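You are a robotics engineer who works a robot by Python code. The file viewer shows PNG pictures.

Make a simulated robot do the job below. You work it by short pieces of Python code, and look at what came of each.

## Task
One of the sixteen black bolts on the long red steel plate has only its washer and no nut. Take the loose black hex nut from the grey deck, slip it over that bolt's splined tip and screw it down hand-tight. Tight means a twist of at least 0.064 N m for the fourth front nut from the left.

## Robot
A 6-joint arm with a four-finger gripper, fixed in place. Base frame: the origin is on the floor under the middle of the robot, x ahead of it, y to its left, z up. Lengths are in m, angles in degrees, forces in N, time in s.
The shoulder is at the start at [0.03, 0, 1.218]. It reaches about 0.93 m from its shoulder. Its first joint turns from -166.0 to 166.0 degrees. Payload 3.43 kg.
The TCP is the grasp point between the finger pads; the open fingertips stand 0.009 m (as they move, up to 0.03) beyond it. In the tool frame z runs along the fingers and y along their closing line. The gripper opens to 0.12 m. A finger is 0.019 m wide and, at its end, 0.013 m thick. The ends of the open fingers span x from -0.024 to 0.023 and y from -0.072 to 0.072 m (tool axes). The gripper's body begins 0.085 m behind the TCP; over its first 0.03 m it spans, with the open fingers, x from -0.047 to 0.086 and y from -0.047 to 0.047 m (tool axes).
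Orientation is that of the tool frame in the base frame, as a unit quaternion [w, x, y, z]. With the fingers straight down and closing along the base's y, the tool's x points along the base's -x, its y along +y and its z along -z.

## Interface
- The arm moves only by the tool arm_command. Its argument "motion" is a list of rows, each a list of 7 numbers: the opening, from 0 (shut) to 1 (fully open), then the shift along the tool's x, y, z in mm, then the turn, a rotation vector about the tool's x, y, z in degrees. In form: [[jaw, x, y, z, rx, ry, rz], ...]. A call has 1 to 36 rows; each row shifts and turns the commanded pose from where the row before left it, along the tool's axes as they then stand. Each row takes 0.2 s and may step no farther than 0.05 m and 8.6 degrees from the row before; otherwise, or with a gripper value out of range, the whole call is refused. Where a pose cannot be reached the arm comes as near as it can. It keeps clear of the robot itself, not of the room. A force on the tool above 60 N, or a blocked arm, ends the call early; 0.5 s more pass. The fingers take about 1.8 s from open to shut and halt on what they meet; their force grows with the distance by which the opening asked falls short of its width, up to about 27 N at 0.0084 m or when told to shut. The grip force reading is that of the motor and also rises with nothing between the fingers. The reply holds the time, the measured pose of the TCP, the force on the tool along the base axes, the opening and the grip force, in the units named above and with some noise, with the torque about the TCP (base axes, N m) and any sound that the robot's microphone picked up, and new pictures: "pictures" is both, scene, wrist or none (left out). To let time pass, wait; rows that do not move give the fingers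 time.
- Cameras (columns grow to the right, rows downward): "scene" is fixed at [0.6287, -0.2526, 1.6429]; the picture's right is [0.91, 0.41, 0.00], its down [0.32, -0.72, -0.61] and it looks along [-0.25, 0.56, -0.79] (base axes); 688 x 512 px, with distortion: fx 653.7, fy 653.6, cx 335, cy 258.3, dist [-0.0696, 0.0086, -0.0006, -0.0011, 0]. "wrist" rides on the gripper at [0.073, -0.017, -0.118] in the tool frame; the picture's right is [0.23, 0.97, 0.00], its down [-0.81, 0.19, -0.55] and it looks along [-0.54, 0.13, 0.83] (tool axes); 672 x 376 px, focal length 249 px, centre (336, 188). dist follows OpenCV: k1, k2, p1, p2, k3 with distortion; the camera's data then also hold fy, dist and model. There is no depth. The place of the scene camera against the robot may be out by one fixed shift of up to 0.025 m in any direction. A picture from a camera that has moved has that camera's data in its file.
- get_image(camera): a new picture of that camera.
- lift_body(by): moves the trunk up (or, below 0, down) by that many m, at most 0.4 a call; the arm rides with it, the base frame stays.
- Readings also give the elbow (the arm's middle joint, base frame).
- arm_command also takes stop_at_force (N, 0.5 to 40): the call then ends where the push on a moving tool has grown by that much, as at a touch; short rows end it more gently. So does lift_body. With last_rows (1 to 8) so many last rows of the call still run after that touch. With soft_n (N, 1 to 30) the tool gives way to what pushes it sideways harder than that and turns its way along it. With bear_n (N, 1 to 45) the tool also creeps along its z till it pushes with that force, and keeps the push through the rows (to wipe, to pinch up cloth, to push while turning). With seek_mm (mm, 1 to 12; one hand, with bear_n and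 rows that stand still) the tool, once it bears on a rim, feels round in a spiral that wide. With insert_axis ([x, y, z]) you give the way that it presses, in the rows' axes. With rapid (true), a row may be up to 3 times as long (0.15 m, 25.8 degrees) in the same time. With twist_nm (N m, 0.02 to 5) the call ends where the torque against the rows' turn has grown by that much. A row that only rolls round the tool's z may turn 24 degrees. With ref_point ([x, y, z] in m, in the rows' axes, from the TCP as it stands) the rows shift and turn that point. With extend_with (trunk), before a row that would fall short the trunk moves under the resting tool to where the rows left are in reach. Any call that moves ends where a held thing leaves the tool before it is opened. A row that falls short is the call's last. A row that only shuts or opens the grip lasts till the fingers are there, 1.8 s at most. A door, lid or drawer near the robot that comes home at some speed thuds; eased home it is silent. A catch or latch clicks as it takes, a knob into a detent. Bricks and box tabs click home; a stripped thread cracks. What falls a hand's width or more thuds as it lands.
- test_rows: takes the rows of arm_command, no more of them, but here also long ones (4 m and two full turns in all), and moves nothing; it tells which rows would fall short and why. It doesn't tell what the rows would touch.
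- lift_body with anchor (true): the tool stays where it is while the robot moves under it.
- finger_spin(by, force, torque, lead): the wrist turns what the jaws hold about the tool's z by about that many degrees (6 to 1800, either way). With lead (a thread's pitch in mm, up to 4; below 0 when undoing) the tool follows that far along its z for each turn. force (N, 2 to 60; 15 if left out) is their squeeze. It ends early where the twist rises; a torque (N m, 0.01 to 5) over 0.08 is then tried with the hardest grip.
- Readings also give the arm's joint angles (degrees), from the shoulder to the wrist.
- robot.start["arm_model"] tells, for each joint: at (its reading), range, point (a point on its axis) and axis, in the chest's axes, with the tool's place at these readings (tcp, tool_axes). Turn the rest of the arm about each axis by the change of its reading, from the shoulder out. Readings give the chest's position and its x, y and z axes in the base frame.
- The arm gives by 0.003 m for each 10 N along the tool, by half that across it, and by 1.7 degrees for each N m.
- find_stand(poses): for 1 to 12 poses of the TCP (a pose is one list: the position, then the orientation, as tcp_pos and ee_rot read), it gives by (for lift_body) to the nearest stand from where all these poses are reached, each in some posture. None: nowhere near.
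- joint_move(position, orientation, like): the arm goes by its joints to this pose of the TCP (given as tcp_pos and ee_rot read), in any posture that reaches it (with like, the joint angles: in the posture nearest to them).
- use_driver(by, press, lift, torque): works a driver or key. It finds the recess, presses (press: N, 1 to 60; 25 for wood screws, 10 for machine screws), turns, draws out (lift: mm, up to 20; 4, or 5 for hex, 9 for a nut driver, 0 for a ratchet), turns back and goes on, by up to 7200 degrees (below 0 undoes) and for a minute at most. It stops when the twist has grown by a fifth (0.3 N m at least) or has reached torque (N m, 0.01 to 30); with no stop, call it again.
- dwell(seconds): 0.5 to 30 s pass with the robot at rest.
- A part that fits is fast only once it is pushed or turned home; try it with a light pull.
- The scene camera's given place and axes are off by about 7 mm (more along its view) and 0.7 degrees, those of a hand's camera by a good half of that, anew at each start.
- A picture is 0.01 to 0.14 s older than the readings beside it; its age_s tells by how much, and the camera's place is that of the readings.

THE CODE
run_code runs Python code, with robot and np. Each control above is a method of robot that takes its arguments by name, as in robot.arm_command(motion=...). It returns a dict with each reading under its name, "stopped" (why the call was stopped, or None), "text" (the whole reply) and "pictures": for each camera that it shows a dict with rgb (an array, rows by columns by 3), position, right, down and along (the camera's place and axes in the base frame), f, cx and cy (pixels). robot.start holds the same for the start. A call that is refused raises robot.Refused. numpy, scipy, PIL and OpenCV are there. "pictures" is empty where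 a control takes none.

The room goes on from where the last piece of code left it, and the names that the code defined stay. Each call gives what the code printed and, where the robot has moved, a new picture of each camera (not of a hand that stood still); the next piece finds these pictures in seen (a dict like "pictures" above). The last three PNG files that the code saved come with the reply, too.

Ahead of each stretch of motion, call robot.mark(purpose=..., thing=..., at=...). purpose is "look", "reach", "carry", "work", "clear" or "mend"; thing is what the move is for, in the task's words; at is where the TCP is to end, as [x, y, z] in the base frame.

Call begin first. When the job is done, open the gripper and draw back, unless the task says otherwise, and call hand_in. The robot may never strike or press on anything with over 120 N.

Request:
begin()

```text
The code runs in /workdir/runs/start0.
time_s: 0.0
tcp_pos: [0.4938, 0.256, 1.1322]
ee_rot: [0.0, 0.0, 1.0, 0.0]
wrist_force: [-0.9, 0.1, 0.4]
ft_torque: [-0.02, 0.0, 0.0]
opening: 0.1197
gripper_force: 0.1
joint angles: [-28.8, 32.8, 0.0, 84.0, 0.0, 63.1, 28.8]
elbow: [0.2275, 0.1068, 1.4974]
trunk travel left (down, up): [-0.129, 0.311]
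chest position: [0.0001, 0.001, 1.2177]
chest axes: [[1.0, -0.0002, 0.0], [0.0002, 1.0, 0.0], [0.0, 0.0, 1.0]]
at 0 s; pictures: scene, wrist
```

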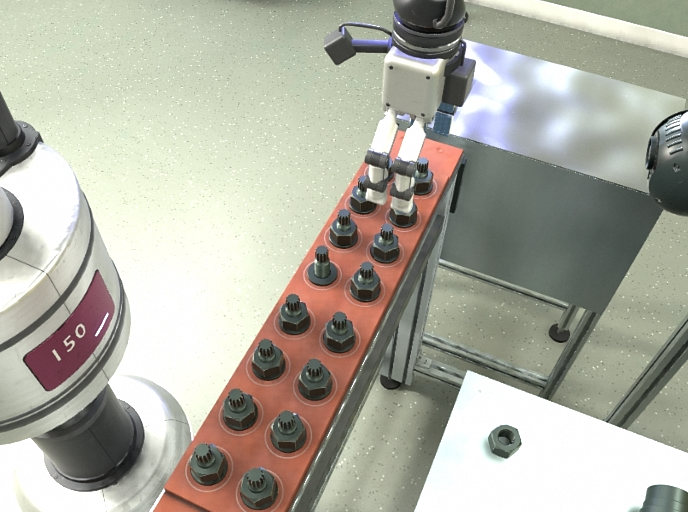

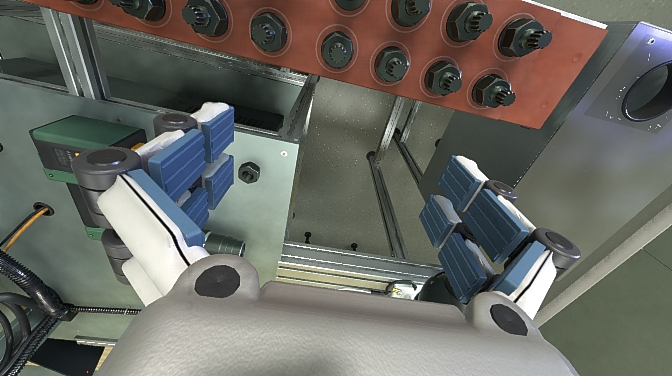

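```python
import cv2, json
from PIL import Image
s=robot.start
for k,v in s.items():
    if k=='pictures':
        for c,p in v.items():
            print(c,{a:(b if a!='rgb' else b.shape) for a,b in p.items()})
    else: print(k,v)
S0=s['pictures']['scene'];W0=s['pictures']['wrist']
def crop(p,x0,y0,x1,y1,k,name):
    a=p['rgb'] if isinstance(p,dict) else p
    im=cv2.resize(np.ascontiguousarray(a[y0:y1,x0:x1]),None,fx=k,fy=k,interpolation=cv2.INTER_CUBIC)
    Image.fromarray(np.clip(im,0,255).astype(np.uint8)).save(name)
crop(S0,260,210,420,370,6,'a.png')
crop(S0,465,400,545,480,10,'b.png')
crop(W0,180,0,460,200,4,'c.png')
```

```text
stopped None
text time_s: 0.0
tcp_pos: [0.4938, 0.256, 1.1322]
ee_rot: [0.0, 0.0, 1.0, 0.0]
wrist_force: [-0.9, 0.1, 0.4]
ft_torque: [-0.02, 0.0, 0.0]
opening: 0.1197
gripper_force: 0.1
joint angles: [-28.8, 32.8, 0.0, 84.0, 0.0, 63.1, 28.8]
elbow: [0.2275, 0.1068, 1.4974]
trunk travel left (down, up): [-0.129, 0.311]
chest position: [0.0001, 0.001, 1.2177]
chest axes: [[1.0, -0.0002, 0.0], [0.0002, 1.0, 0.0], [0.0, 0.0, 1.0]]
time_s 0.0
tcp_pos [0.4938, 0.256, 1.1322]
ee_rot [0.0, 0.0, 1.0, 0.0]
wrist_force [-0.9, 0.1, 0.4]
ft_torque [-0.02, 0.0, 0.0]
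opening 0.1197
gripper_force 0.1
joint angles [-28.8, 32.8, 0.0, 84.0, 0.0, 63.1, 28.8]
elbow [0.2275, 0.1068, 1.4974]
trunk travel left (down, up) [-0.129, 0.311]
chest position [0.0001, 0.001, 1.2177]
chest axes [[1.0, -0.0002, 0.0], [0.0002, 1.0, 0.0], [0.0, 0.0, 1.0]]
scene {'position': array([ 0.6287, -0.2526,  1.6429]), 'right': array([0.9124, 0.4093, 0.    ]), 'down': array([ 0.3228, -0.7194, -0.615 ]), 'along': array([-0.2517,  0.5611, -0.7885]), 'f': 653.7, 'cx': 335.0, 'cy': 258.3, 'fy': 653.6, 'dist': array([-0.0696,  0.0086, -0.0006, -0.0011,  0.    ]), 'model': 'radial', 'age_s': 0.063, 'rgb': (512, 688, 3)}
wrist {'position': array([0.4219, 0.2381, 1.2495]), 'right': array([-0.2302,  0.9731,  0.0014]), 'down': array([0.8104, 0.1909, 0.5538]), 'along': array([ 0.5387,  0.1286, -0.8326]), 'f': 248.6, 'cx': 336.0, 'cy': 188.0, 'age_s': 0.073, 'rgb': (376, 672, 3)}
arm_model {'at': [-28.82, 32.83, 0.0, 84.05, 0.0, 63.12, 28.83], 'range': [[-164.0, 164.0], [-84.0, 118.0], [0.0, 0.0], [2.0, 147.0], [-164.0, 164.0], [-115.0, 115.0], [-172.0, 172.0]], 'point': [[0.03, 0.0, -0.1637], [0.03, 0.0, 0.0], [0.0804, 0.0277, 0.0891], [0.2252, 0.1074, 0.2771], [0.3215, 0.1604, 0.2628], [0.495, 0.2558, 0.1625], [0.495, 0.2558, 0.0925]], 'axis': [[0.0, 0.0, -1.0], [-0.482, 0.8762, 0.0], [0.0, 0.0, 0.0], [-0.482, 0.8762, 0.0], [0.7815, 0.4299, -0.4521], [-0.482, 0.8762, 0.0], [0.0, 0.0, -1.0]], 'slides': [False, False, False, False, False, False, False], 'tcp': [0.495, 0.2558, -0.0855], 'tool_axes': [[-1.0, 0.0002, 0.0], [0.0002, 1.0, 0.0], [0.0, 0.0, -1.0]]}
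at 0 s; pictures: a.png, b.png, c.png
```

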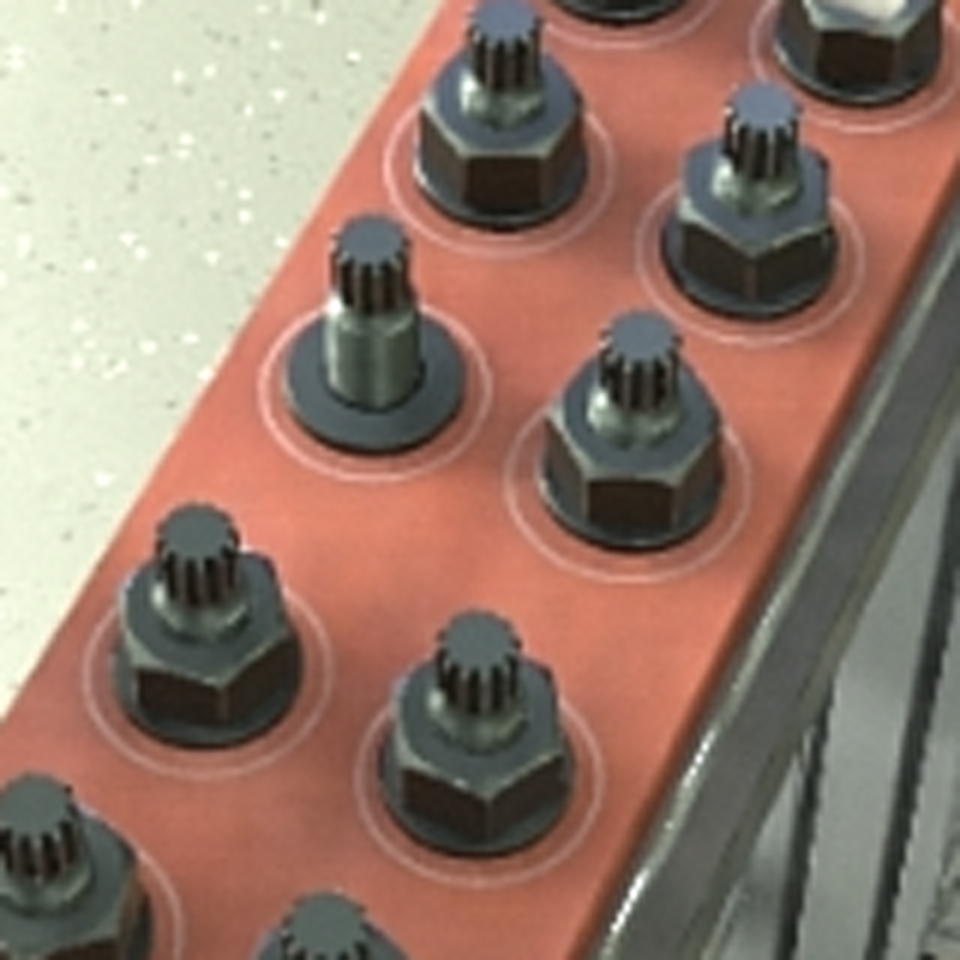

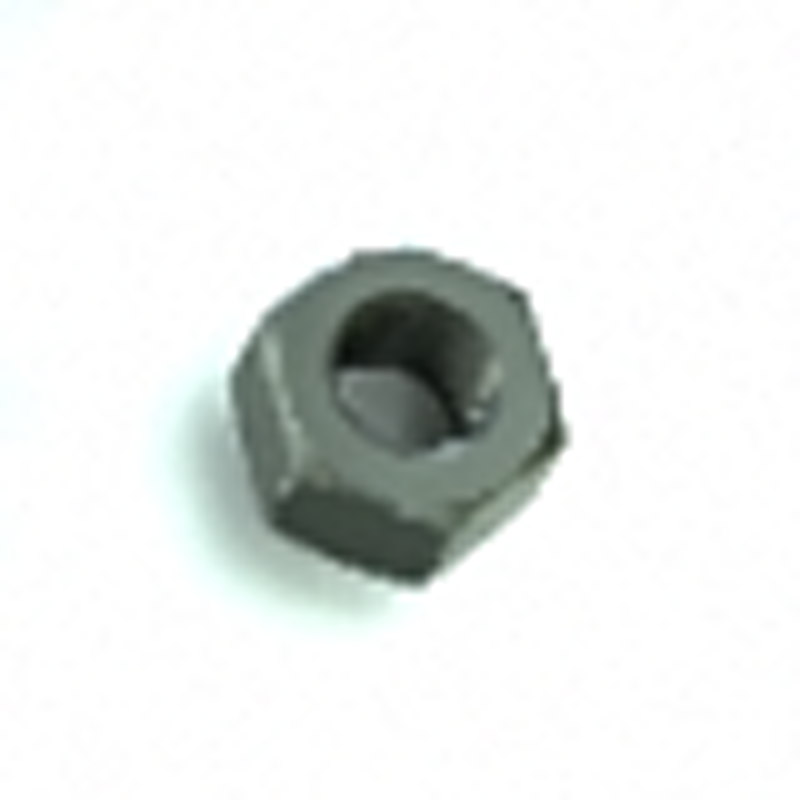

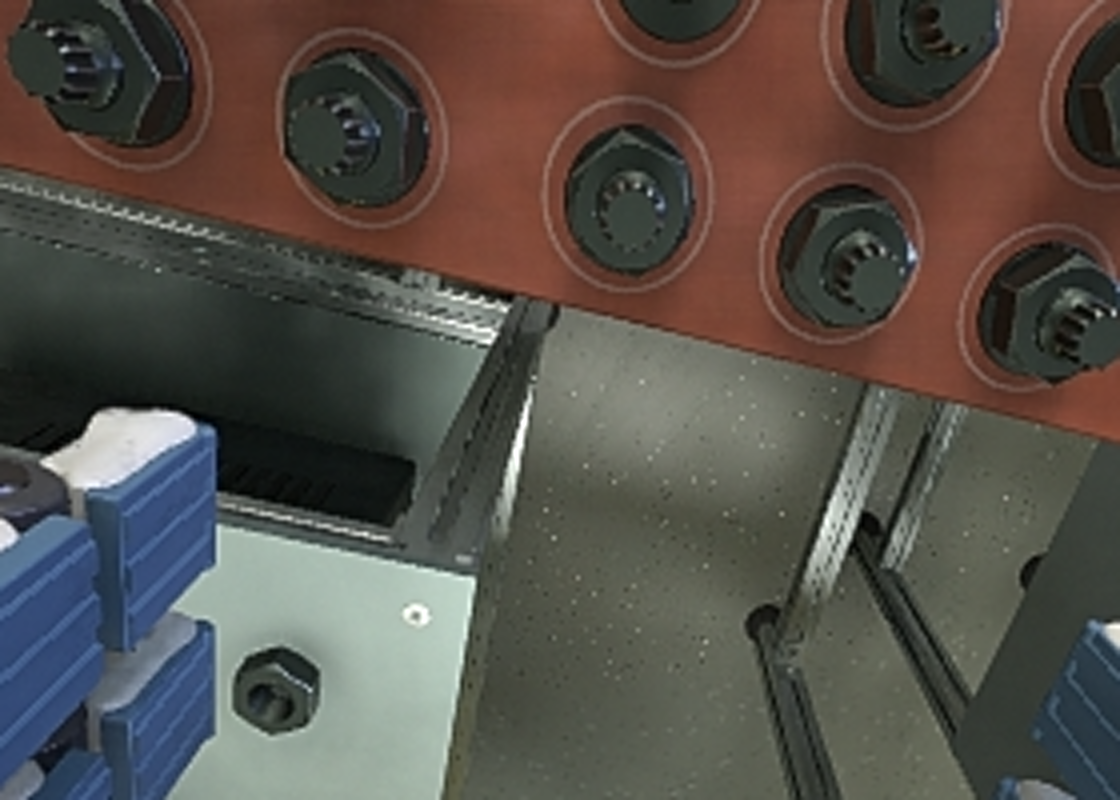

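```python
from scipy.spatial.transform import Rotation as Rot
from scipy.optimize import least_squares
def camR(p):
    R=np.array([p['right'],p['down'],p['along']],float).T
    u,_,vt=np.linalg.svd(R); return u@vt
def K(p): return np.array([[p['f'],0,p['cx']],[0,p.get('fy',p['f']),p['cy']],[0,0,1.]])
def ray(p,uv):
    d=p.get('dist',None)
    n=cv2.undistortPoints(np.array(uv,float).reshape(1,1,2),K(p),np.array(d) if d is not None else None).ravel()
    v=camR(p)@np.array([n[0],n[1],1]); return np.array(p['position'],float),v/np.linalg.norm(v)
def proj(p,X):
    X=np.atleast_2d(X); c=(X-p['position'])@camR(p)
    d=p.get('dist',np.zeros(5))
    return cv2.projectPoints(c.reshape(-1,1,3),np.zeros(3),np.zeros(3),K(p),np.array(d,float))[0].reshape(-1,2)
def tri(obs):
    A=np.zeros((3,3));b=np.zeros(3)
    for p,uv in obs:
        o,v=ray(p,uv);M=np.eye(3)-np.outer(v,v);A+=M;b+=M@o
    X=np.linalg.solve(A,b)
    return X,[np.round(proj(p,X)[0]-uv,1) for p,uv in obs]
def onz(p,uv,z):
    o,v=ray(p,uv);return o+v*(z-o[2])/v[2]
np.set_printoptions(precision=4,suppress=True)
print('nut',tri([(S0,(506,436.5)),(W0,(247,176))]))
print('bolt far4',tri([(S0,(366.3,267)),(W0,(337.5,53.5))]))
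print('bolt far5',tri([(S0,(339.3,317.5)),(W0,(258.5,35))]))
print('bolt far3',tri([(S0,(386.7,228.3)),(W0,(399.5,69.5))]))
# average multiple frames
def avg(cam,n=8):
    ps=[robot.get_image(camera=cam)['pictures'][cam] for _ in range(n)]
    p=dict(ps[0]); p['rgb']=np.mean([q['rgb'].astype(np.float32) for q in ps],0)
    for k in ['position','right','down','along']: p[k]=np.mean([q[k] for q in ps],0)
    return p
S0a=avg('scene');W0a=avg('wrist')
print(W0a['position'])
crop(S0a,150,100,490,512,3,'a.png')
crop(W0a,0,0,672,376,2.4,'b.png')
crop(S0a,320,0,480,230,5,'c.png')
print(robot.get_image(camera='scene')['text'])
```

```text
nut (array([0.6919, 0.1338, 0.8538]), [array([-1.6,  0.6]), array([0.5, 1.1])])
bolt far4 (array([0.4494, 0.247 , 0.9453]), [array([-0.8,  0.1]), array([0.2, 1.1])])
bolt far5 (array([0.4501, 0.1613, 0.9427]), [array([0.8, 0. ]), array([-0.3, -1.1])])
bolt far3 (array([0.4495, 0.3179, 0.9488]), [array([-1.6,  0.4]), array([0.4, 2.2])])
[0.4219 0.2381 1.2495]
taken
at 0 s; pictures: a.png, b.png, c.png
```

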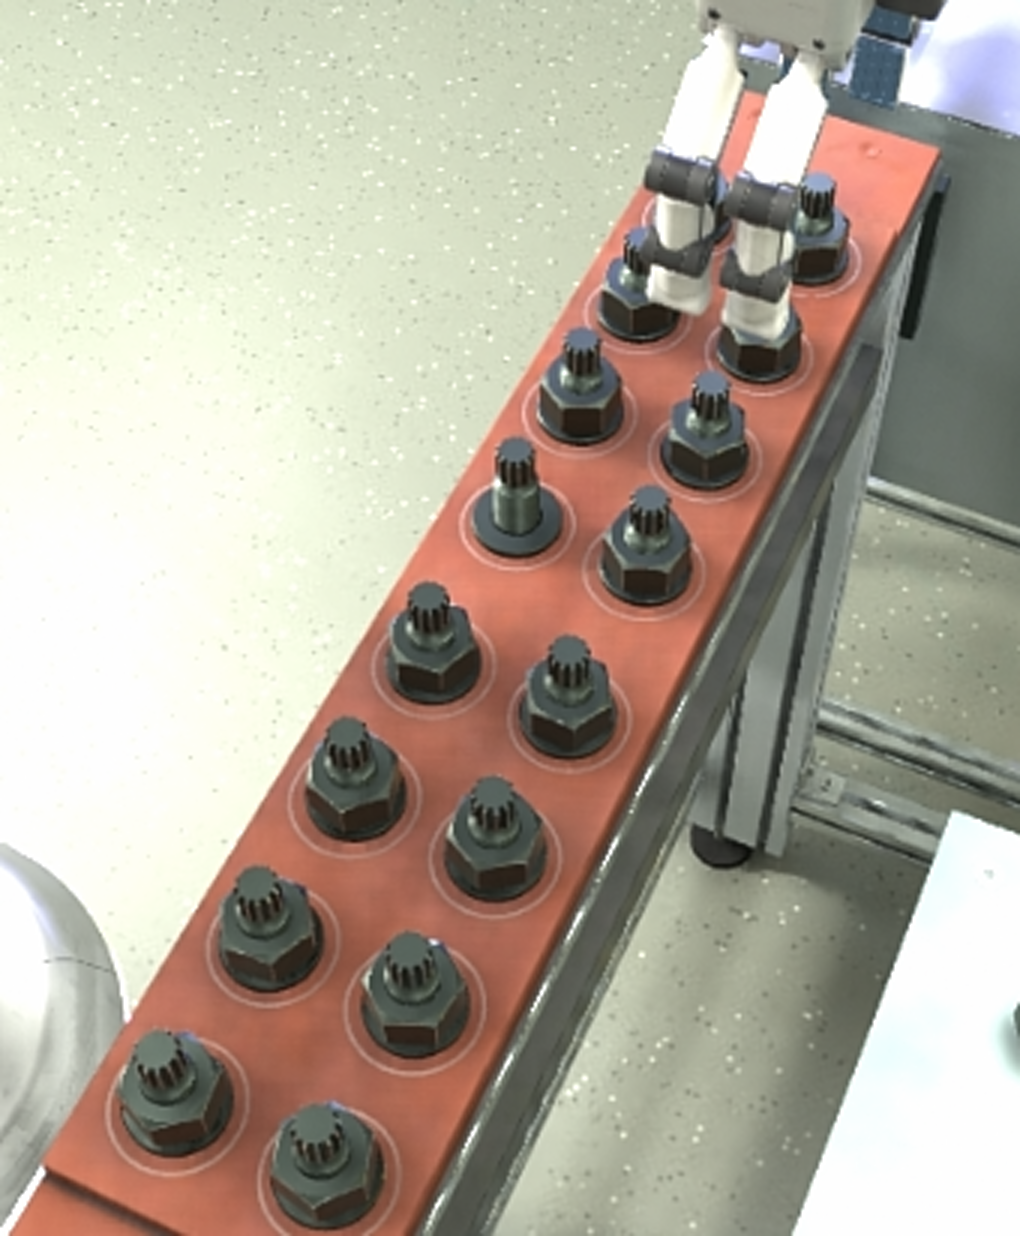

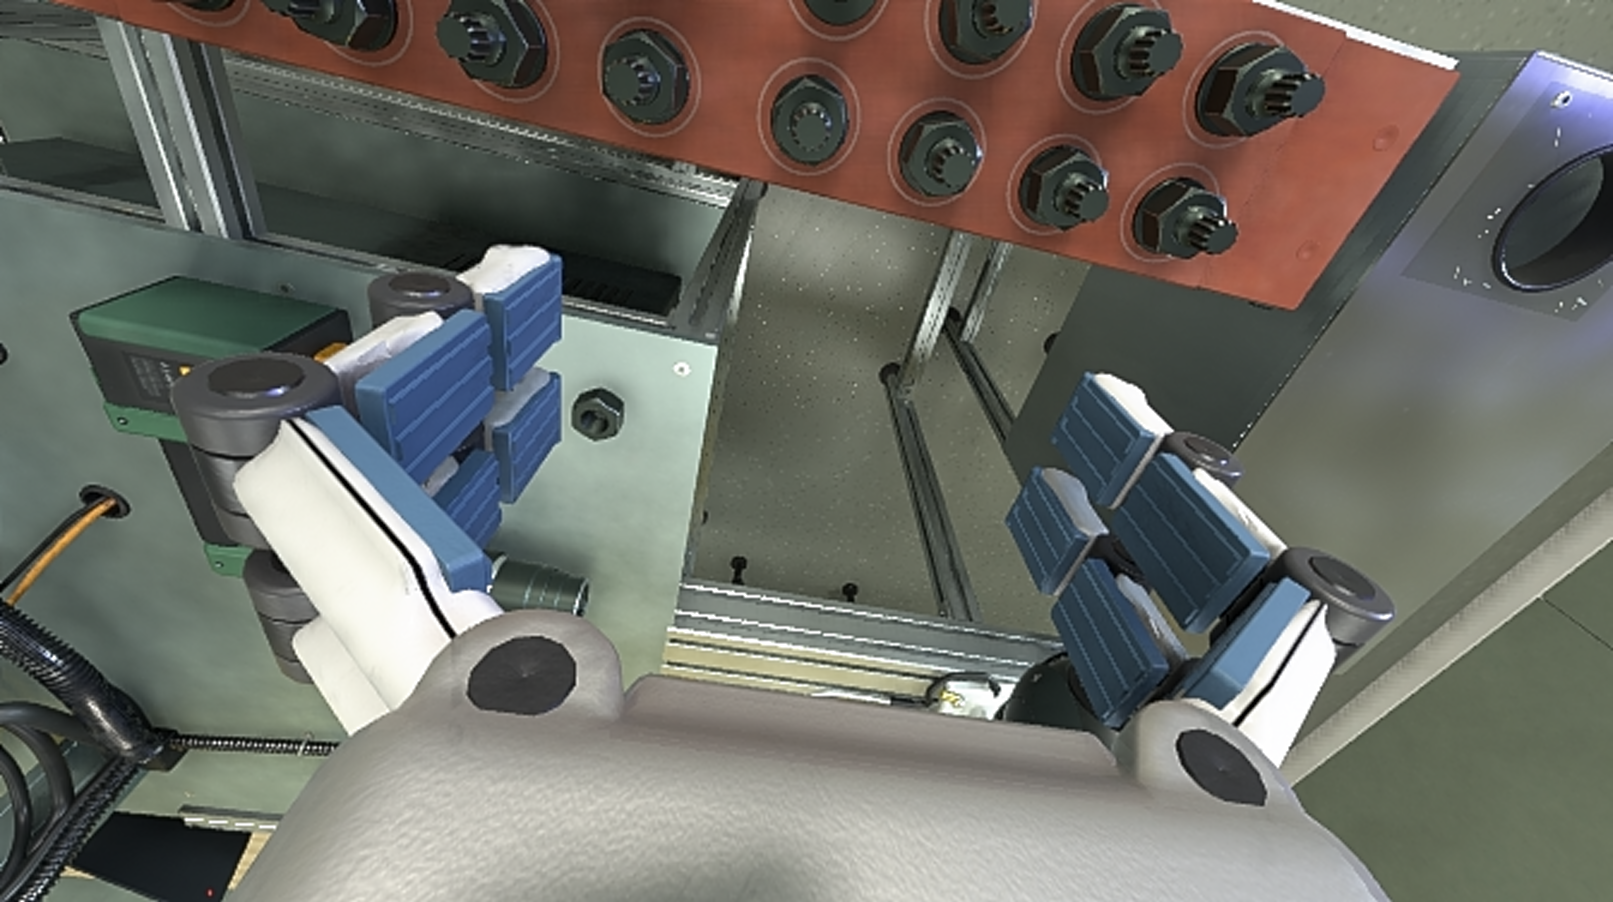

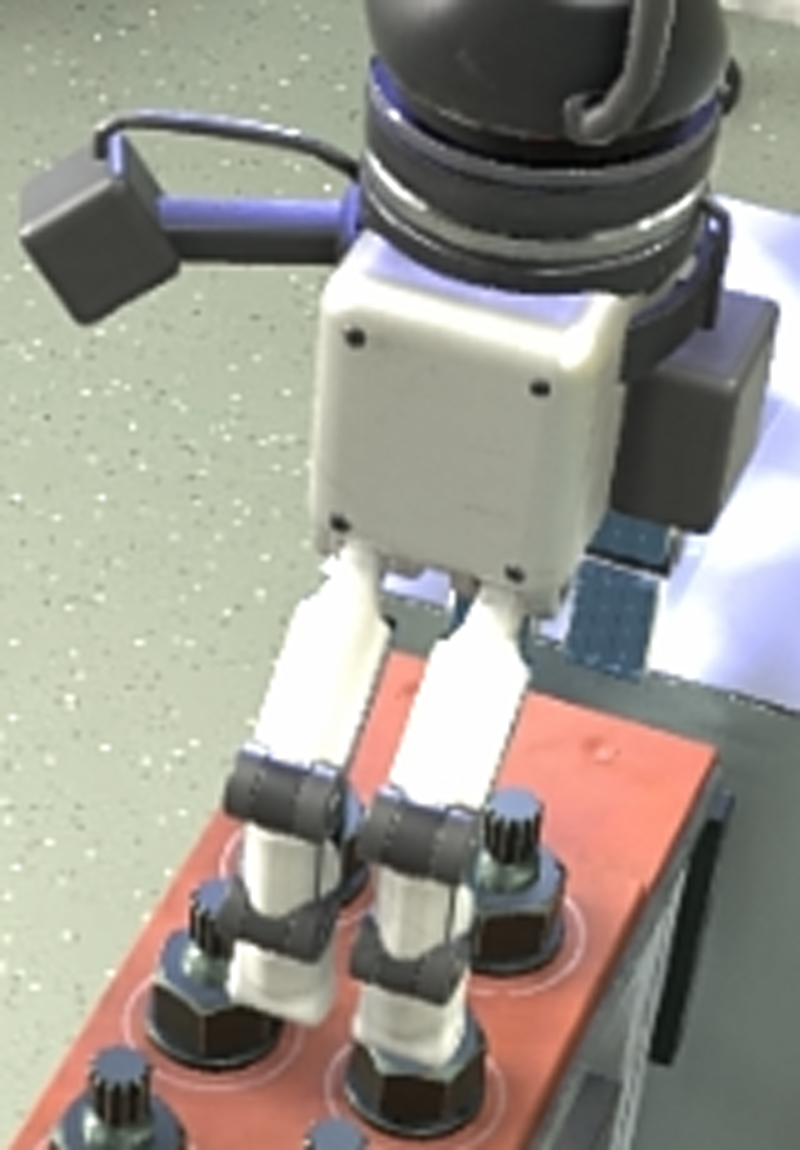

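```python
def rect(p,c,z,half,res):
    # top view: image right = -y, image up = +x
    n=int(2*half/res); g=(np.arange(n)-n/2+.5)*res
    YY,XX=np.meshgrid(c[1]-g,c[0]-g)
    uv=proj(p,np.c_[XX.ravel(),YY.ravel(),np.full(n*n,z)]).reshape(n,n,2).astype(np.float32)
    return cv2.remap(p['rgb'].astype(np.float32),uv[...,0],uv[...,1],cv2.INTER_CUBIC)
def save(a,name,g=1.0): Image.fromarray((255*(np.clip(a,0,255)/255)**g).astype(np.uint8)).save(name)
c=onz(S0,(506,436.5),0.854);print(c)
save(np.hstack([rect(S0a,c,0.854,0.035,0.0001),rect(W0a,c,0.854,0.035,0.0001)]),'a.png',0.7)
save(np.hstack([rect(S0a,(0.42,0.25),0.895,0.2,0.0005),rect(W0a,(0.42,0.25),0.895,0.2,0.0005)]),'b.png')
print(onz(S0,(321.3,249.5),0.945))
crop(W0a,60,80,330,310,4,'c.png')
```

```text
[0.6935 0.1353 0.854 ]
[0.3826 0.2503 0.945 ]
at 0 s; pictures: a.png, b.png, c.png
```

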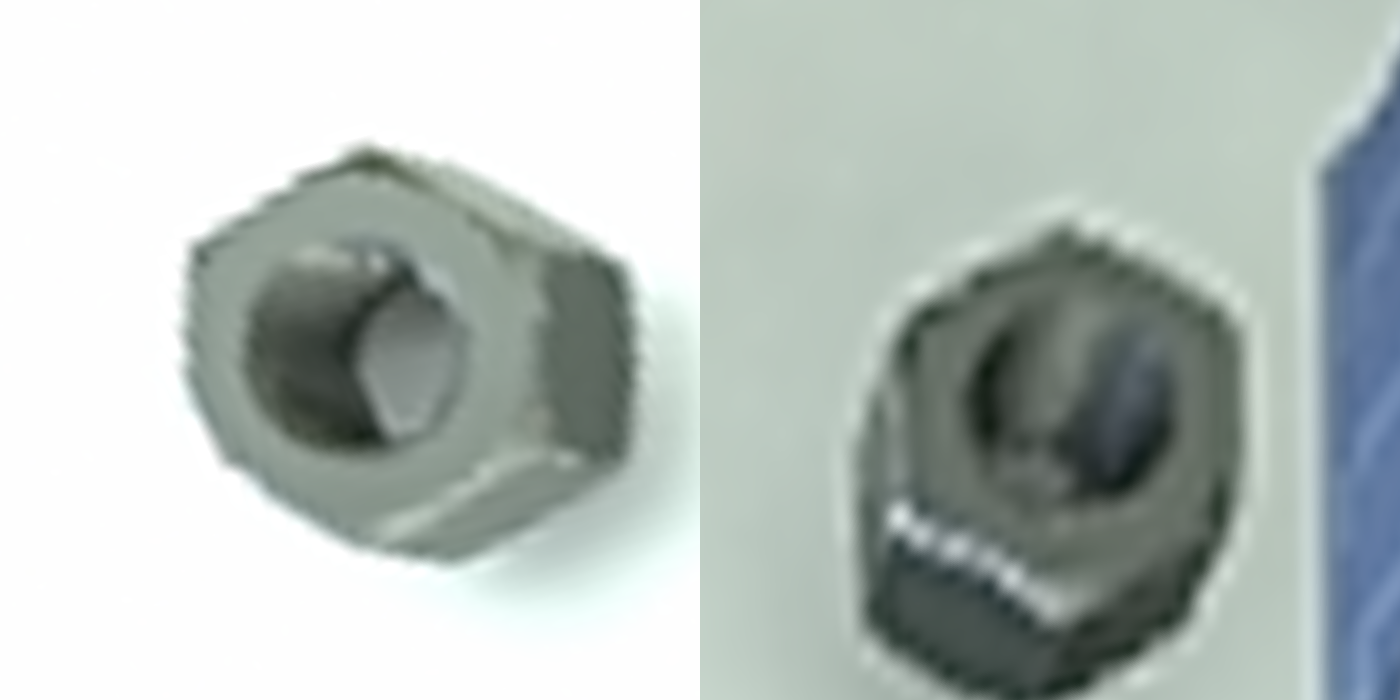

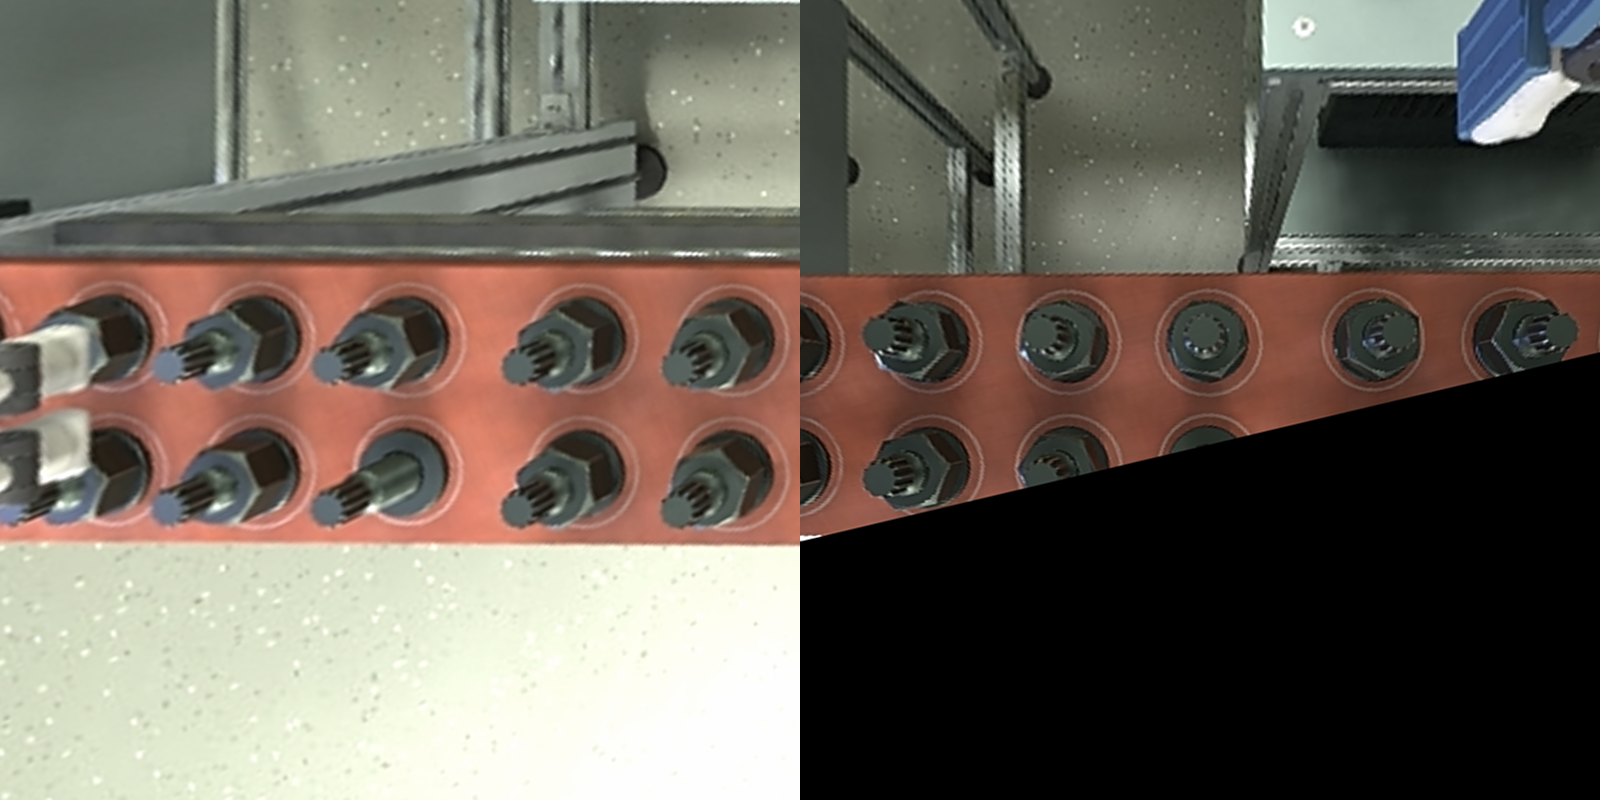

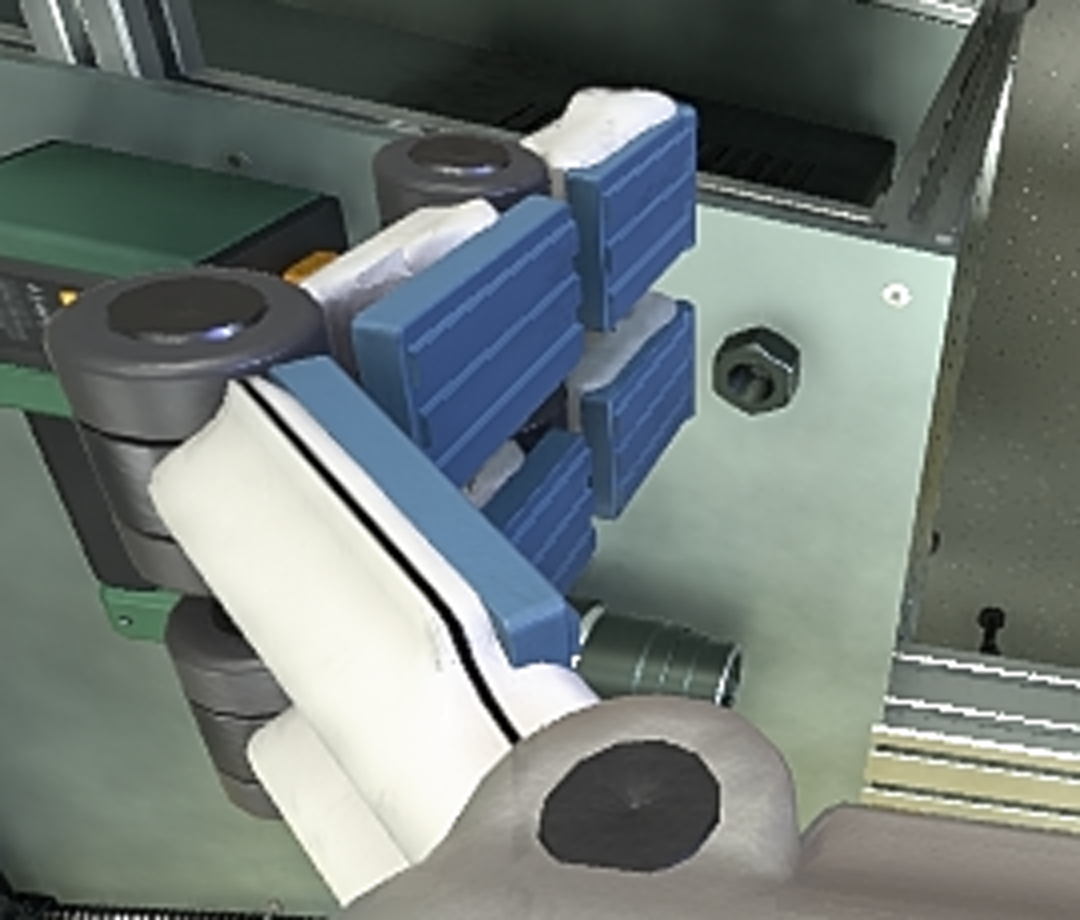

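```python
print('socket',tri([(S0,(668,490)),(W0,(243,247))]))
print('black thing',tri([(S0,(687,160)),(W0,(445,298))]))
def quat2R(q): return Rot.from_quat([q[1],q[2],q[3],q[0]])
def R2quat(R):
    q=R.as_quat();return [q[3],q[0],q[1],q[2]]
Rdown=quat2R([0,0,1,0])
def Ryaw(d): return Rot.from_euler('z',d,degrees=True)*Rdown
def rows_from(poses,p0,R0):
    rows=[];p=np.array(p0,float);R=R0
    for j,pp,RR in poses:
        d=R.inv().apply(np.array(pp)-p)*1000; rv=np.degrees((R.inv()*RR).as_rotvec())
        rows.append([float(j),*map(float,d),*map(float,rv)]);p=np.array(pp,float);R=RR
    return rows
def bez(P,t):
    P=[np.array(a,float) for a in P]
    while len(P)>1: P=[a*(1-t)+b*t for a,b in zip(P,P[1:])]
    return P[0]
def path(P,R0,R1,j0,j1,n):
    ts=np.linspace(0,1,400);pts=np.array([bez(P,t) for t in ts]);L=np.r_[0,np.cumsum(np.linalg.norm(np.diff(pts,axis=0),axis=1))]
    rv=(R0.inv()*R1).as_rotvec();out=[]
    for i in range(1,n+1):
        u=i/n;e=0.5-0.5*np.cos(np.pi*u)
        t=np.interp(e*L[-1],L,ts)
        out.append((j0+(j1-j0)*min(1,u*1.4),bez(P,t),R0*Rot.from_rotvec(rv*e)))
    return rows_from(out,P[0],R0)
p0=np.array(s['tcp_pos'])
tgt=np.array([0.692,0.134,0.955])
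rows=path([p0,[0.692,0.134,1.11],tgt],Rdown,Ryaw(-3),1,0.5,12)
print(np.round(rows,1))
print(robot.test_rows(motion=rows)['text'])
print(robot.find_stand(poses=[[0.692,0.134,0.865,*R2quat(Ryaw(-3))],[0.383,0.249,0.93,*R2quat(Ryaw(0))],[0.383,0.249,1.03,*R2quat(Ryaw(0))]])['text'])
```

```text
socket (array([0.8888, 0.1366, 0.8582]), [array([-6.8,  4. ]), array([1.9, 3.7])])
black thing (array([0.8128, 0.5639, 0.9821]), [array([-7.9, 14.8]), array([ 9.6, 10.8])])
[[  0.9  -4.7  -2.9   0.5   0.    0.    0.1]
 [  0.9 -13.8  -8.5   1.9   0.    0.    0.1]
 [  0.8 -21.8 -13.3   3.9   0.    0.    0.2]
 [  0.8 -28.2 -17.1   7.    0.    0.    0.3]
 [  0.7 -32.2 -19.2  11.6   0.    0.    0.4]
 [  0.6 -32.8 -19.3  18.    0.    0.    0.4]
 [  0.6 -29.1 -16.9  25.3   0.    0.    0.4]
 [  0.5 -20.9 -11.9  30.9   0.    0.    0.4]
 [  0.5 -11.3  -6.4  31.    0.    0.    0.3]
 [  0.5  -4.4  -2.4  25.4   0.    0.    0.2]
 [  0.5  -1.   -0.6  16.2   0.    0.    0.1]
 [  0.5  -0.1  -0.    5.5   0.    0.    0.1]]
every row is in reach
by: None
at 0 s; pictures: scene, wrist
```

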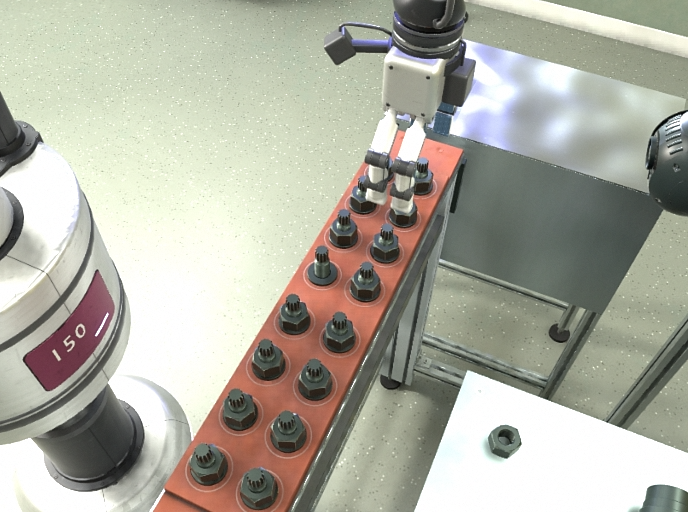

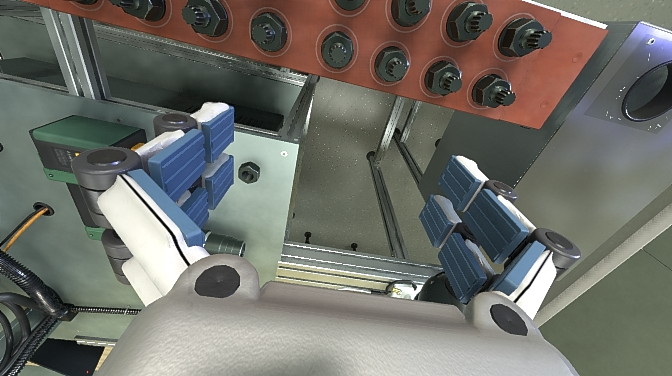

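```python
for P,y in [([0.692,0.134,0.865],-3),([0.692,0.134,0.85],-3),([0.383,0.249,0.93],0),([0.383,0.249,0.98],0),([0.383,0.249,1.03],0)]:
    print(P,robot.find_stand(poses=[[*P,*R2quat(Ryaw(y))]])['text'],'|',robot.test_rows(motion=rows_from([(0.5,P,Ryaw(y))],p0,Rdown))['text'])
```

```text
[0.692, 0.134, 0.865] by: None | every row is in reach
[0.692, 0.134, 0.85] by: None | every row is in reach
[0.383, 0.249, 0.93] by: 0.0 | every row is in reach
[0.383, 0.249, 0.98] by: 0.0 | every row is in reach
[0.383, 0.249, 1.03] by: 0.0 | every row is in reach
at 0 s; pictures: scene, wrist
```

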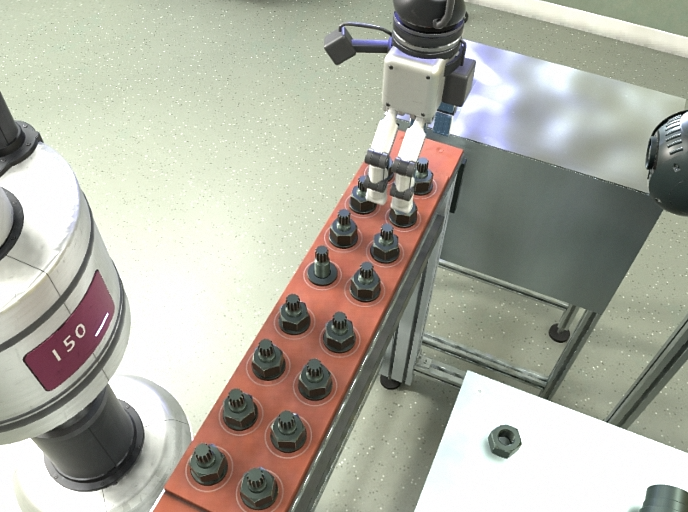

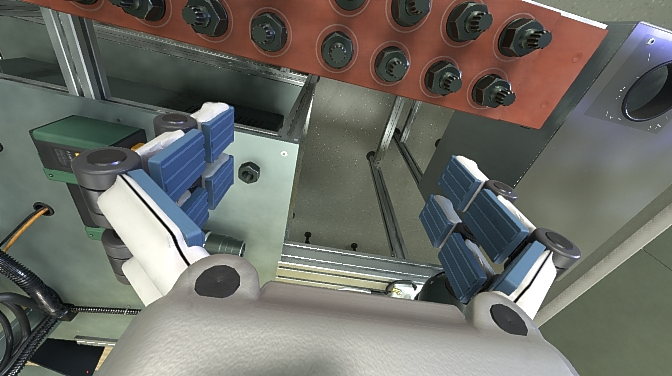

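```python
tgt=np.array([0.692,0.134,0.985])
rows=path([p0,[0.68,0.141,1.10],tgt],Rdown,Ryaw(-3),1,0.5,12)
robot.mark(purpose='reach',thing='loose black hex nut',at=[0.692,0.134,0.865])
r=robot.arm_command(motion=rows);print(r['text'])
cmdp,cmdR=tgt.copy(),Ryaw(-3)
r1=r;S1=avg('scene');W1=avg('wrist')
print({k:v for k,v in W1.items() if k!='rgb'})
crop(W1,200,60,500,300,4,'a.png')
crop(S1,430,200,688,490,4,'b.png')
```

```text
time_s: 2.9
tcp_pos: [0.6933, 0.1334, 0.9852]
ee_rot: [0.002, 0.024, 1.0, 0.0]
wrist_force: [-0.9, 0.1, -1.1]
ft_torque: [-0.03, -0.01, -0.01]
opening: 0.0597
gripper_force: 0.0
joint angles: [-11.4, 74.3, 0.0, 29.9, -0.2, 75.6, 14.2]
elbow: [0.3723, 0.0699, 1.2802]
joints allow a turn about the tool's z of: [150.0, -180.0]
trunk travel left (down, up): [-0.129, 0.311]
chest position: [0.0001, 0.001, 1.2177]
chest axes: [[1.0, 0.0, 0.0], [0.0, 1.0, 0.0], [0.0, 0.0, 1.0]]
{'position': array([0.6192, 0.1182, 1.1024]), 'right': array([-0.1835,  0.983 , -0.0018]), 'down': array([0.817 , 0.1536, 0.5557]), 'along': array([ 0.5466,  0.1005, -0.8314]), 'f': 248.6, 'cx': 336.0, 'cy': 188.0, 'age_s': 0.064}
at 3 s; pictures: scene, wrist, a.png, b.png
```

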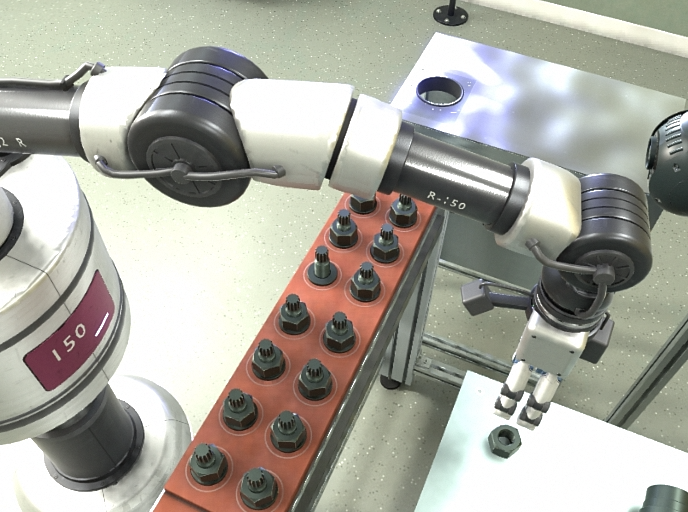

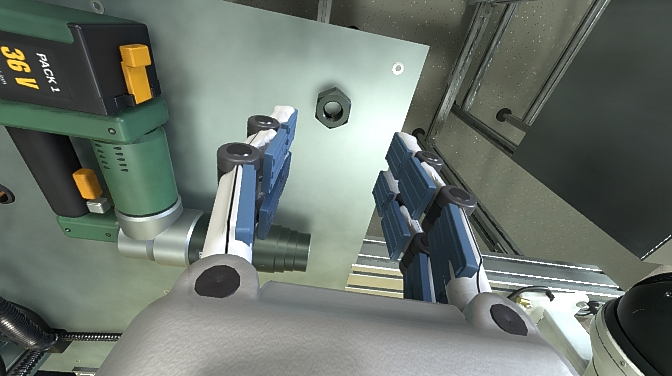

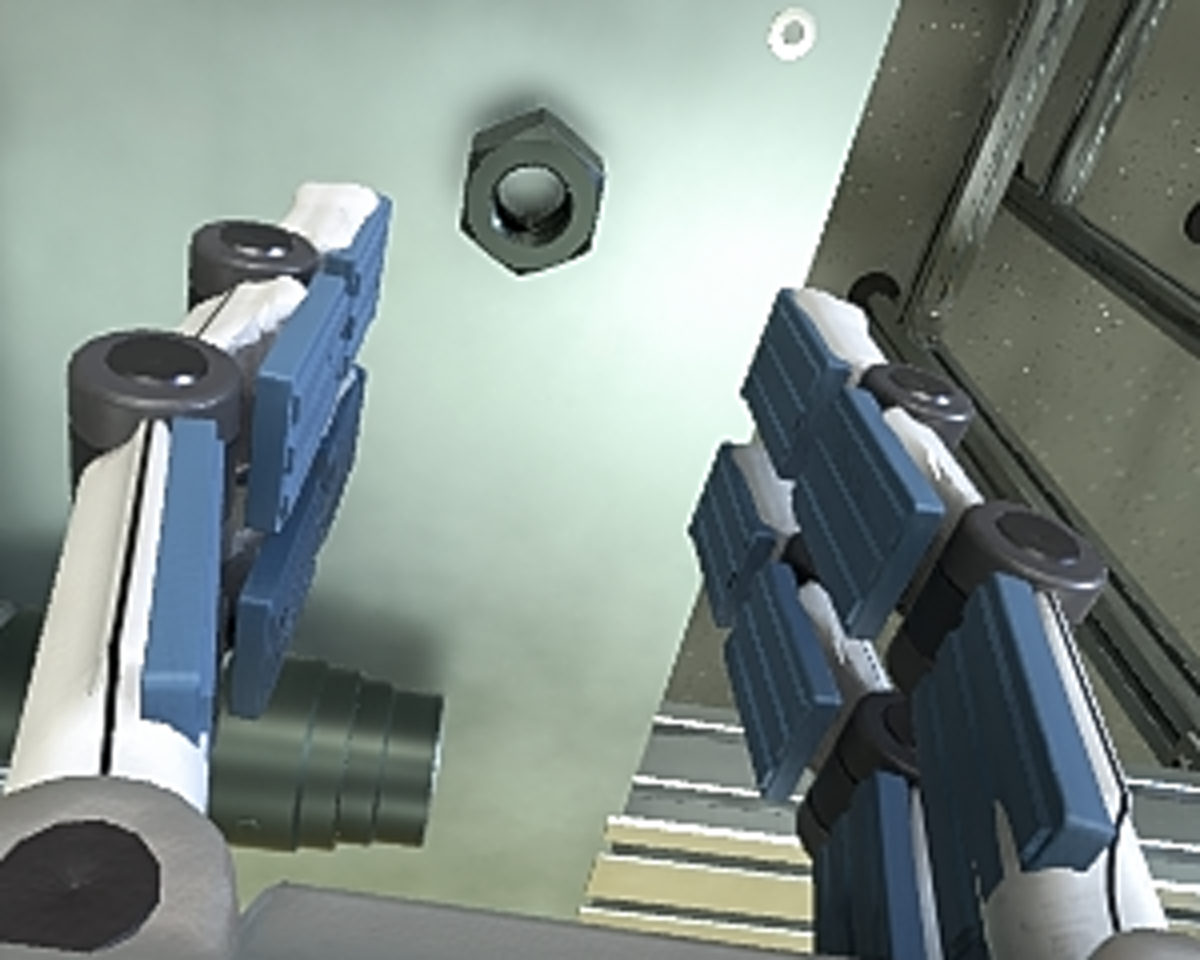

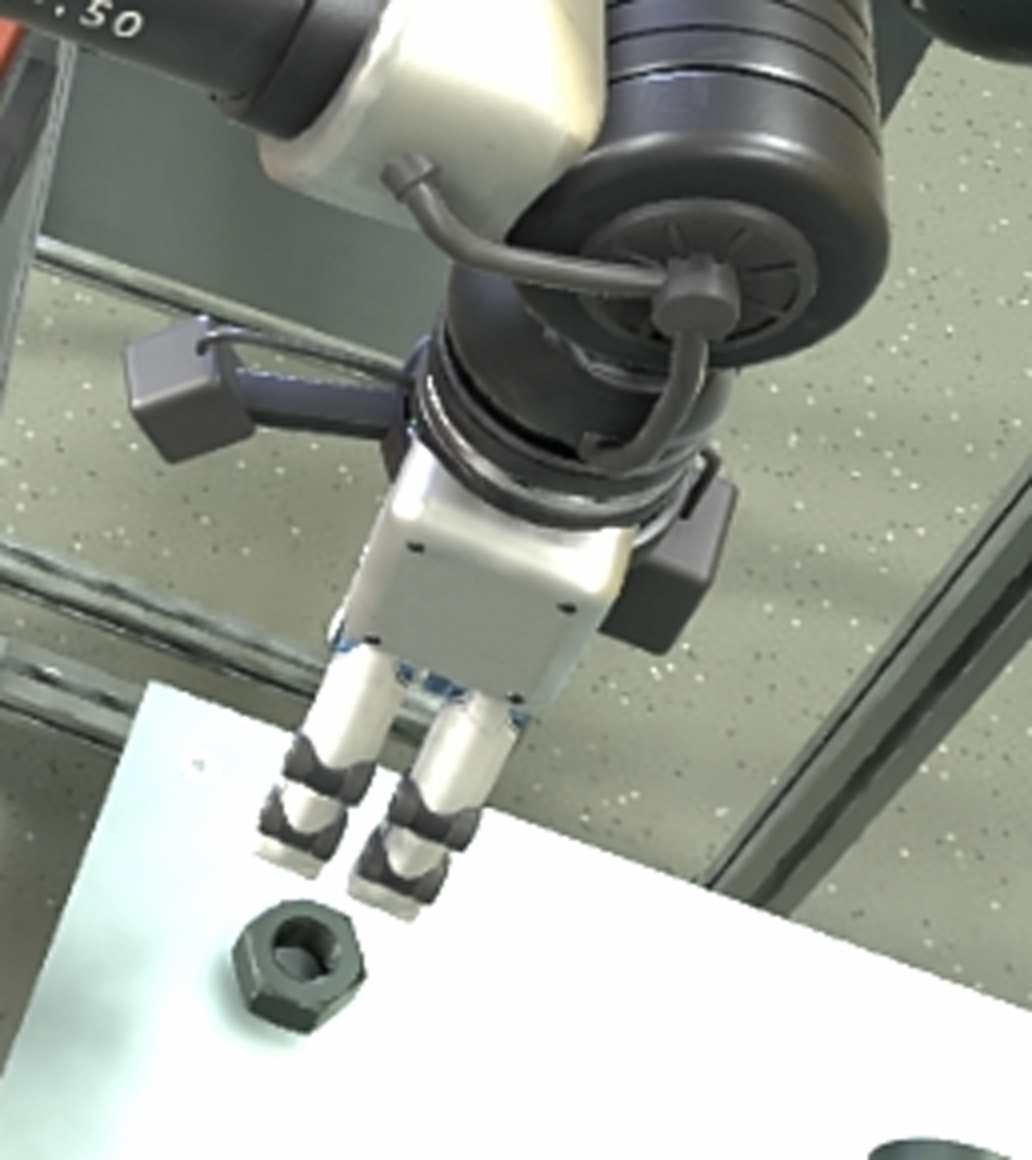

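```python
def cp(x0,y0,k): return lambda X,Y:np.array([x0+(X+.5)/k-.5,y0+(Y+.5)/k-.5])
f1=cp(200,60,4); f0=cp(60,80,4); fs=cp(430,200,4)
print('nut top',tri([(W0,f0(750,381)),(W1,f1(532,204))]), tri([(W0,f0(750,381)),(W1,f1(532,204)),(S1,fs(305,946))]))
print('deck screw',tri([(W0,f0(896,295)),(W1,f1(792,33))]),tri([(W0,f0(896,295)),(W1,f1(792,33)),(S1,fs(199,765))]))
print('deck corner',tri([(W0,f0(955,256)),(W1,(429,45.5)),(S1,fs(150,682))]))
def camtool(W,r):
    R=quat2R(r['ee_rot']).inv();q=dict(W);q['position']=R.apply(W['position']-np.array(r['tcp_pos']))
    for k in ['right','down','along']:q[k]=R.apply(W[k])
    return q
WT=camtool(W0a,s);print(WT['position'],camtool(W1,r1)['position'])
def ony(p,uv,y):
    o,v=ray(p,uv);return o+v*(y-o[1])/v[1]
for nm,uv,y in [('R near tip',f1(783,289),.03),('R near tip2',f1(741,393),.03),('R far tip',f1(724,443),.03),('R far tip2',f1(688,530),.03),('R near base',f1(830,375),.03),('L near',f1(391,198),-.03),('L far',f1(366,370),-.03)]:
    print(nm,ony(WT,uv,y))
for nm,uv,y in [('open L near',f0(696,108),-.06),('open L near2',f0(696,245),-.06),('far',f0(694,303),-.06),('far2',f0(694,415),-.06),('R near',(452,155.5),.06),('R near2',(437.5,179.5),.06),('Rfar',(431,194.5),.06),('Rfar2',(418.5,216),.06)]:
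    print(nm,ony(WT,uv,y))
c=onz(W1,f1(532,204),0.852)
save(rect(W1,c,0.852,0.035,0.00007),'a.png',0.6)
```

```text
nut top (array([0.6966, 0.1288, 0.8394]), [array([-0.1, -0.1]), array([0.2, 0.3])]) (array([0.6914, 0.1318, 0.8534]), [array([-0.6,  1.7]), array([ 3.9, -0.2]), array([-2.3,  2.3])])
deck screw (array([0.6471, 0.1887, 0.8166]), [array([-0.2, -0.2]), array([0.3, 0.4])]) (array([0.6434, 0.1901, 0.8312]), [array([-0.6,  1.6]), array([ 5.8, -1.1]), array([-1.7,  3.4])])
deck corner (array([0.6188, 0.2142, 0.8291]), [array([-0.3,  1.7]), array([ 6.7, -1.9]), array([-1.6,  4. ])])
[ 0.0719 -0.0179 -0.1173] [ 0.0728 -0.0187 -0.1175]
R near tip [0.0266 0.03   0.0269]
R near tip2 [0.0081 0.03   0.0279]
R far tip [-0.0008  0.03    0.0268]
R far tip2 [-0.0198  0.03    0.0281]
R near base [ 0.0266  0.03   -0.0028]
L near [ 0.0257 -0.03    0.0295]
L far [-0.0032 -0.03    0.0308]
open L near [ 0.0256 -0.06    0.0103]
open L near2 [ 0.0064 -0.06    0.0108]
far [-0.0024 -0.06    0.0102]
far2 [-0.0219 -0.06    0.0106]
R near [0.0265 0.06   0.009 ]
R near2 [0.0094 0.06   0.0103]
Rfar [-0.0008  0.06    0.0087]
Rfar2 [-0.0193  0.06    0.0095]
at 3 s; pictures: a.png
```

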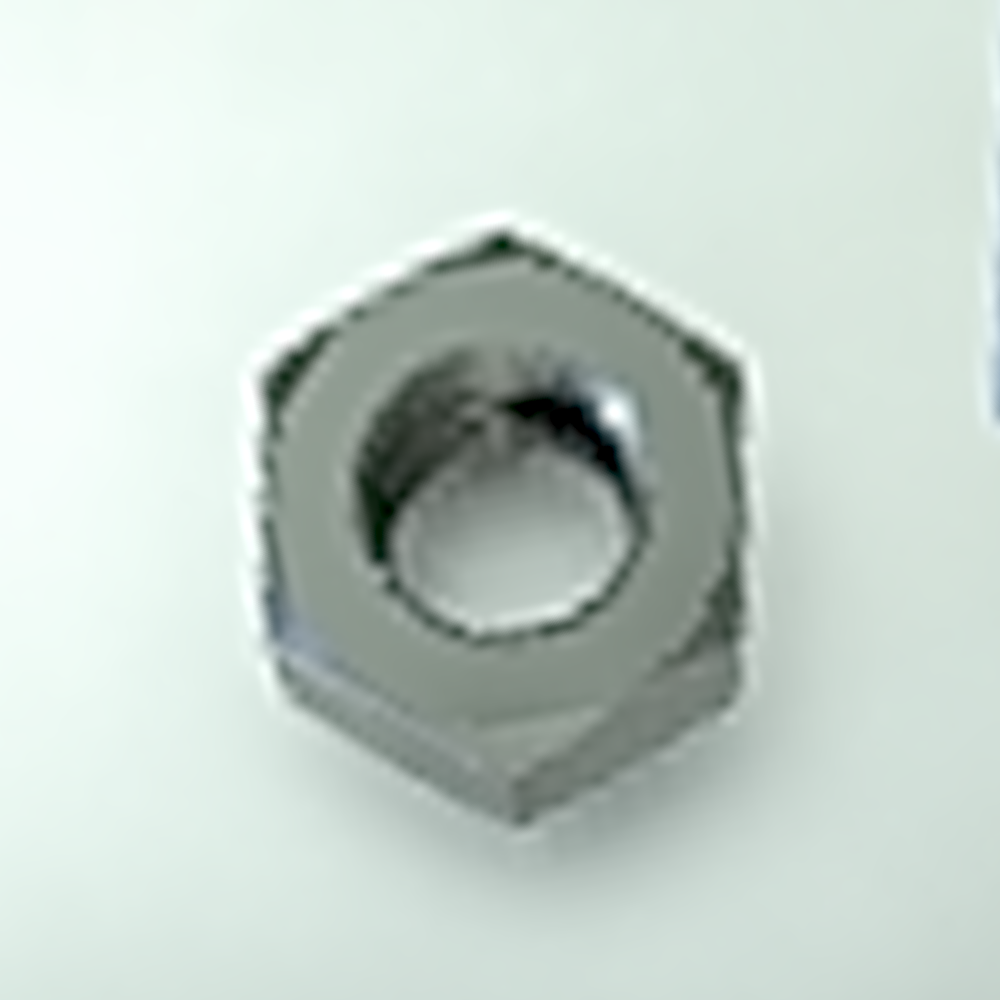

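```python
robot.mark(purpose='reach',thing='loose black hex nut',at=[0.696,0.131,0.853])
r=robot.lift_body(by=-0.085);print(r['text'])
r2=r;cmdp=cmdp+[0,0,-0.085]
S2=avg('scene');W2=avg('wrist')
print({k:v for k,v in W2.items() if k!='rgb'})
crop(W2,240,60,480,240,5,'a.png')
crop(S2,430,340,600,512,6,'b.png')
```

```text
time_s: 4.4
tcp_pos: [0.6928, 0.133, 0.9017]
ee_rot: [0.002, 0.024, 1.0, -0.001]
wrist_force: [-0.5, 0.8, -0.6]
ft_torque: [-0.04, -0.01, 0.01]
opening: 0.0597
gripper_force: 0.1
joint angles: [-11.5, 74.4, 0.0, 29.8, -0.2, 75.6, 14.3]
elbow: [0.3736, 0.069, 1.191]
trunk travel left (down, up): [-0.044, 0.396]
chest position: [-0.0012, 0.0005, 1.1338]
chest axes: [[1.0, 0.0, -0.0001], [0.0, 1.0, 0.0], [0.0001, 0.0, 1.0]]
{'position': array([0.6194, 0.1186, 1.0175]), 'right': array([-0.1828,  0.9831, -0.0033]), 'down': array([0.8178, 0.154 , 0.5545]), 'along': array([ 0.5456,  0.0987, -0.8322]), 'f': 248.6, 'cx': 336.0, 'cy': 188.0, 'age_s': 0.092}
at 4 s; pictures: scene, wrist, a.png, b.png
```

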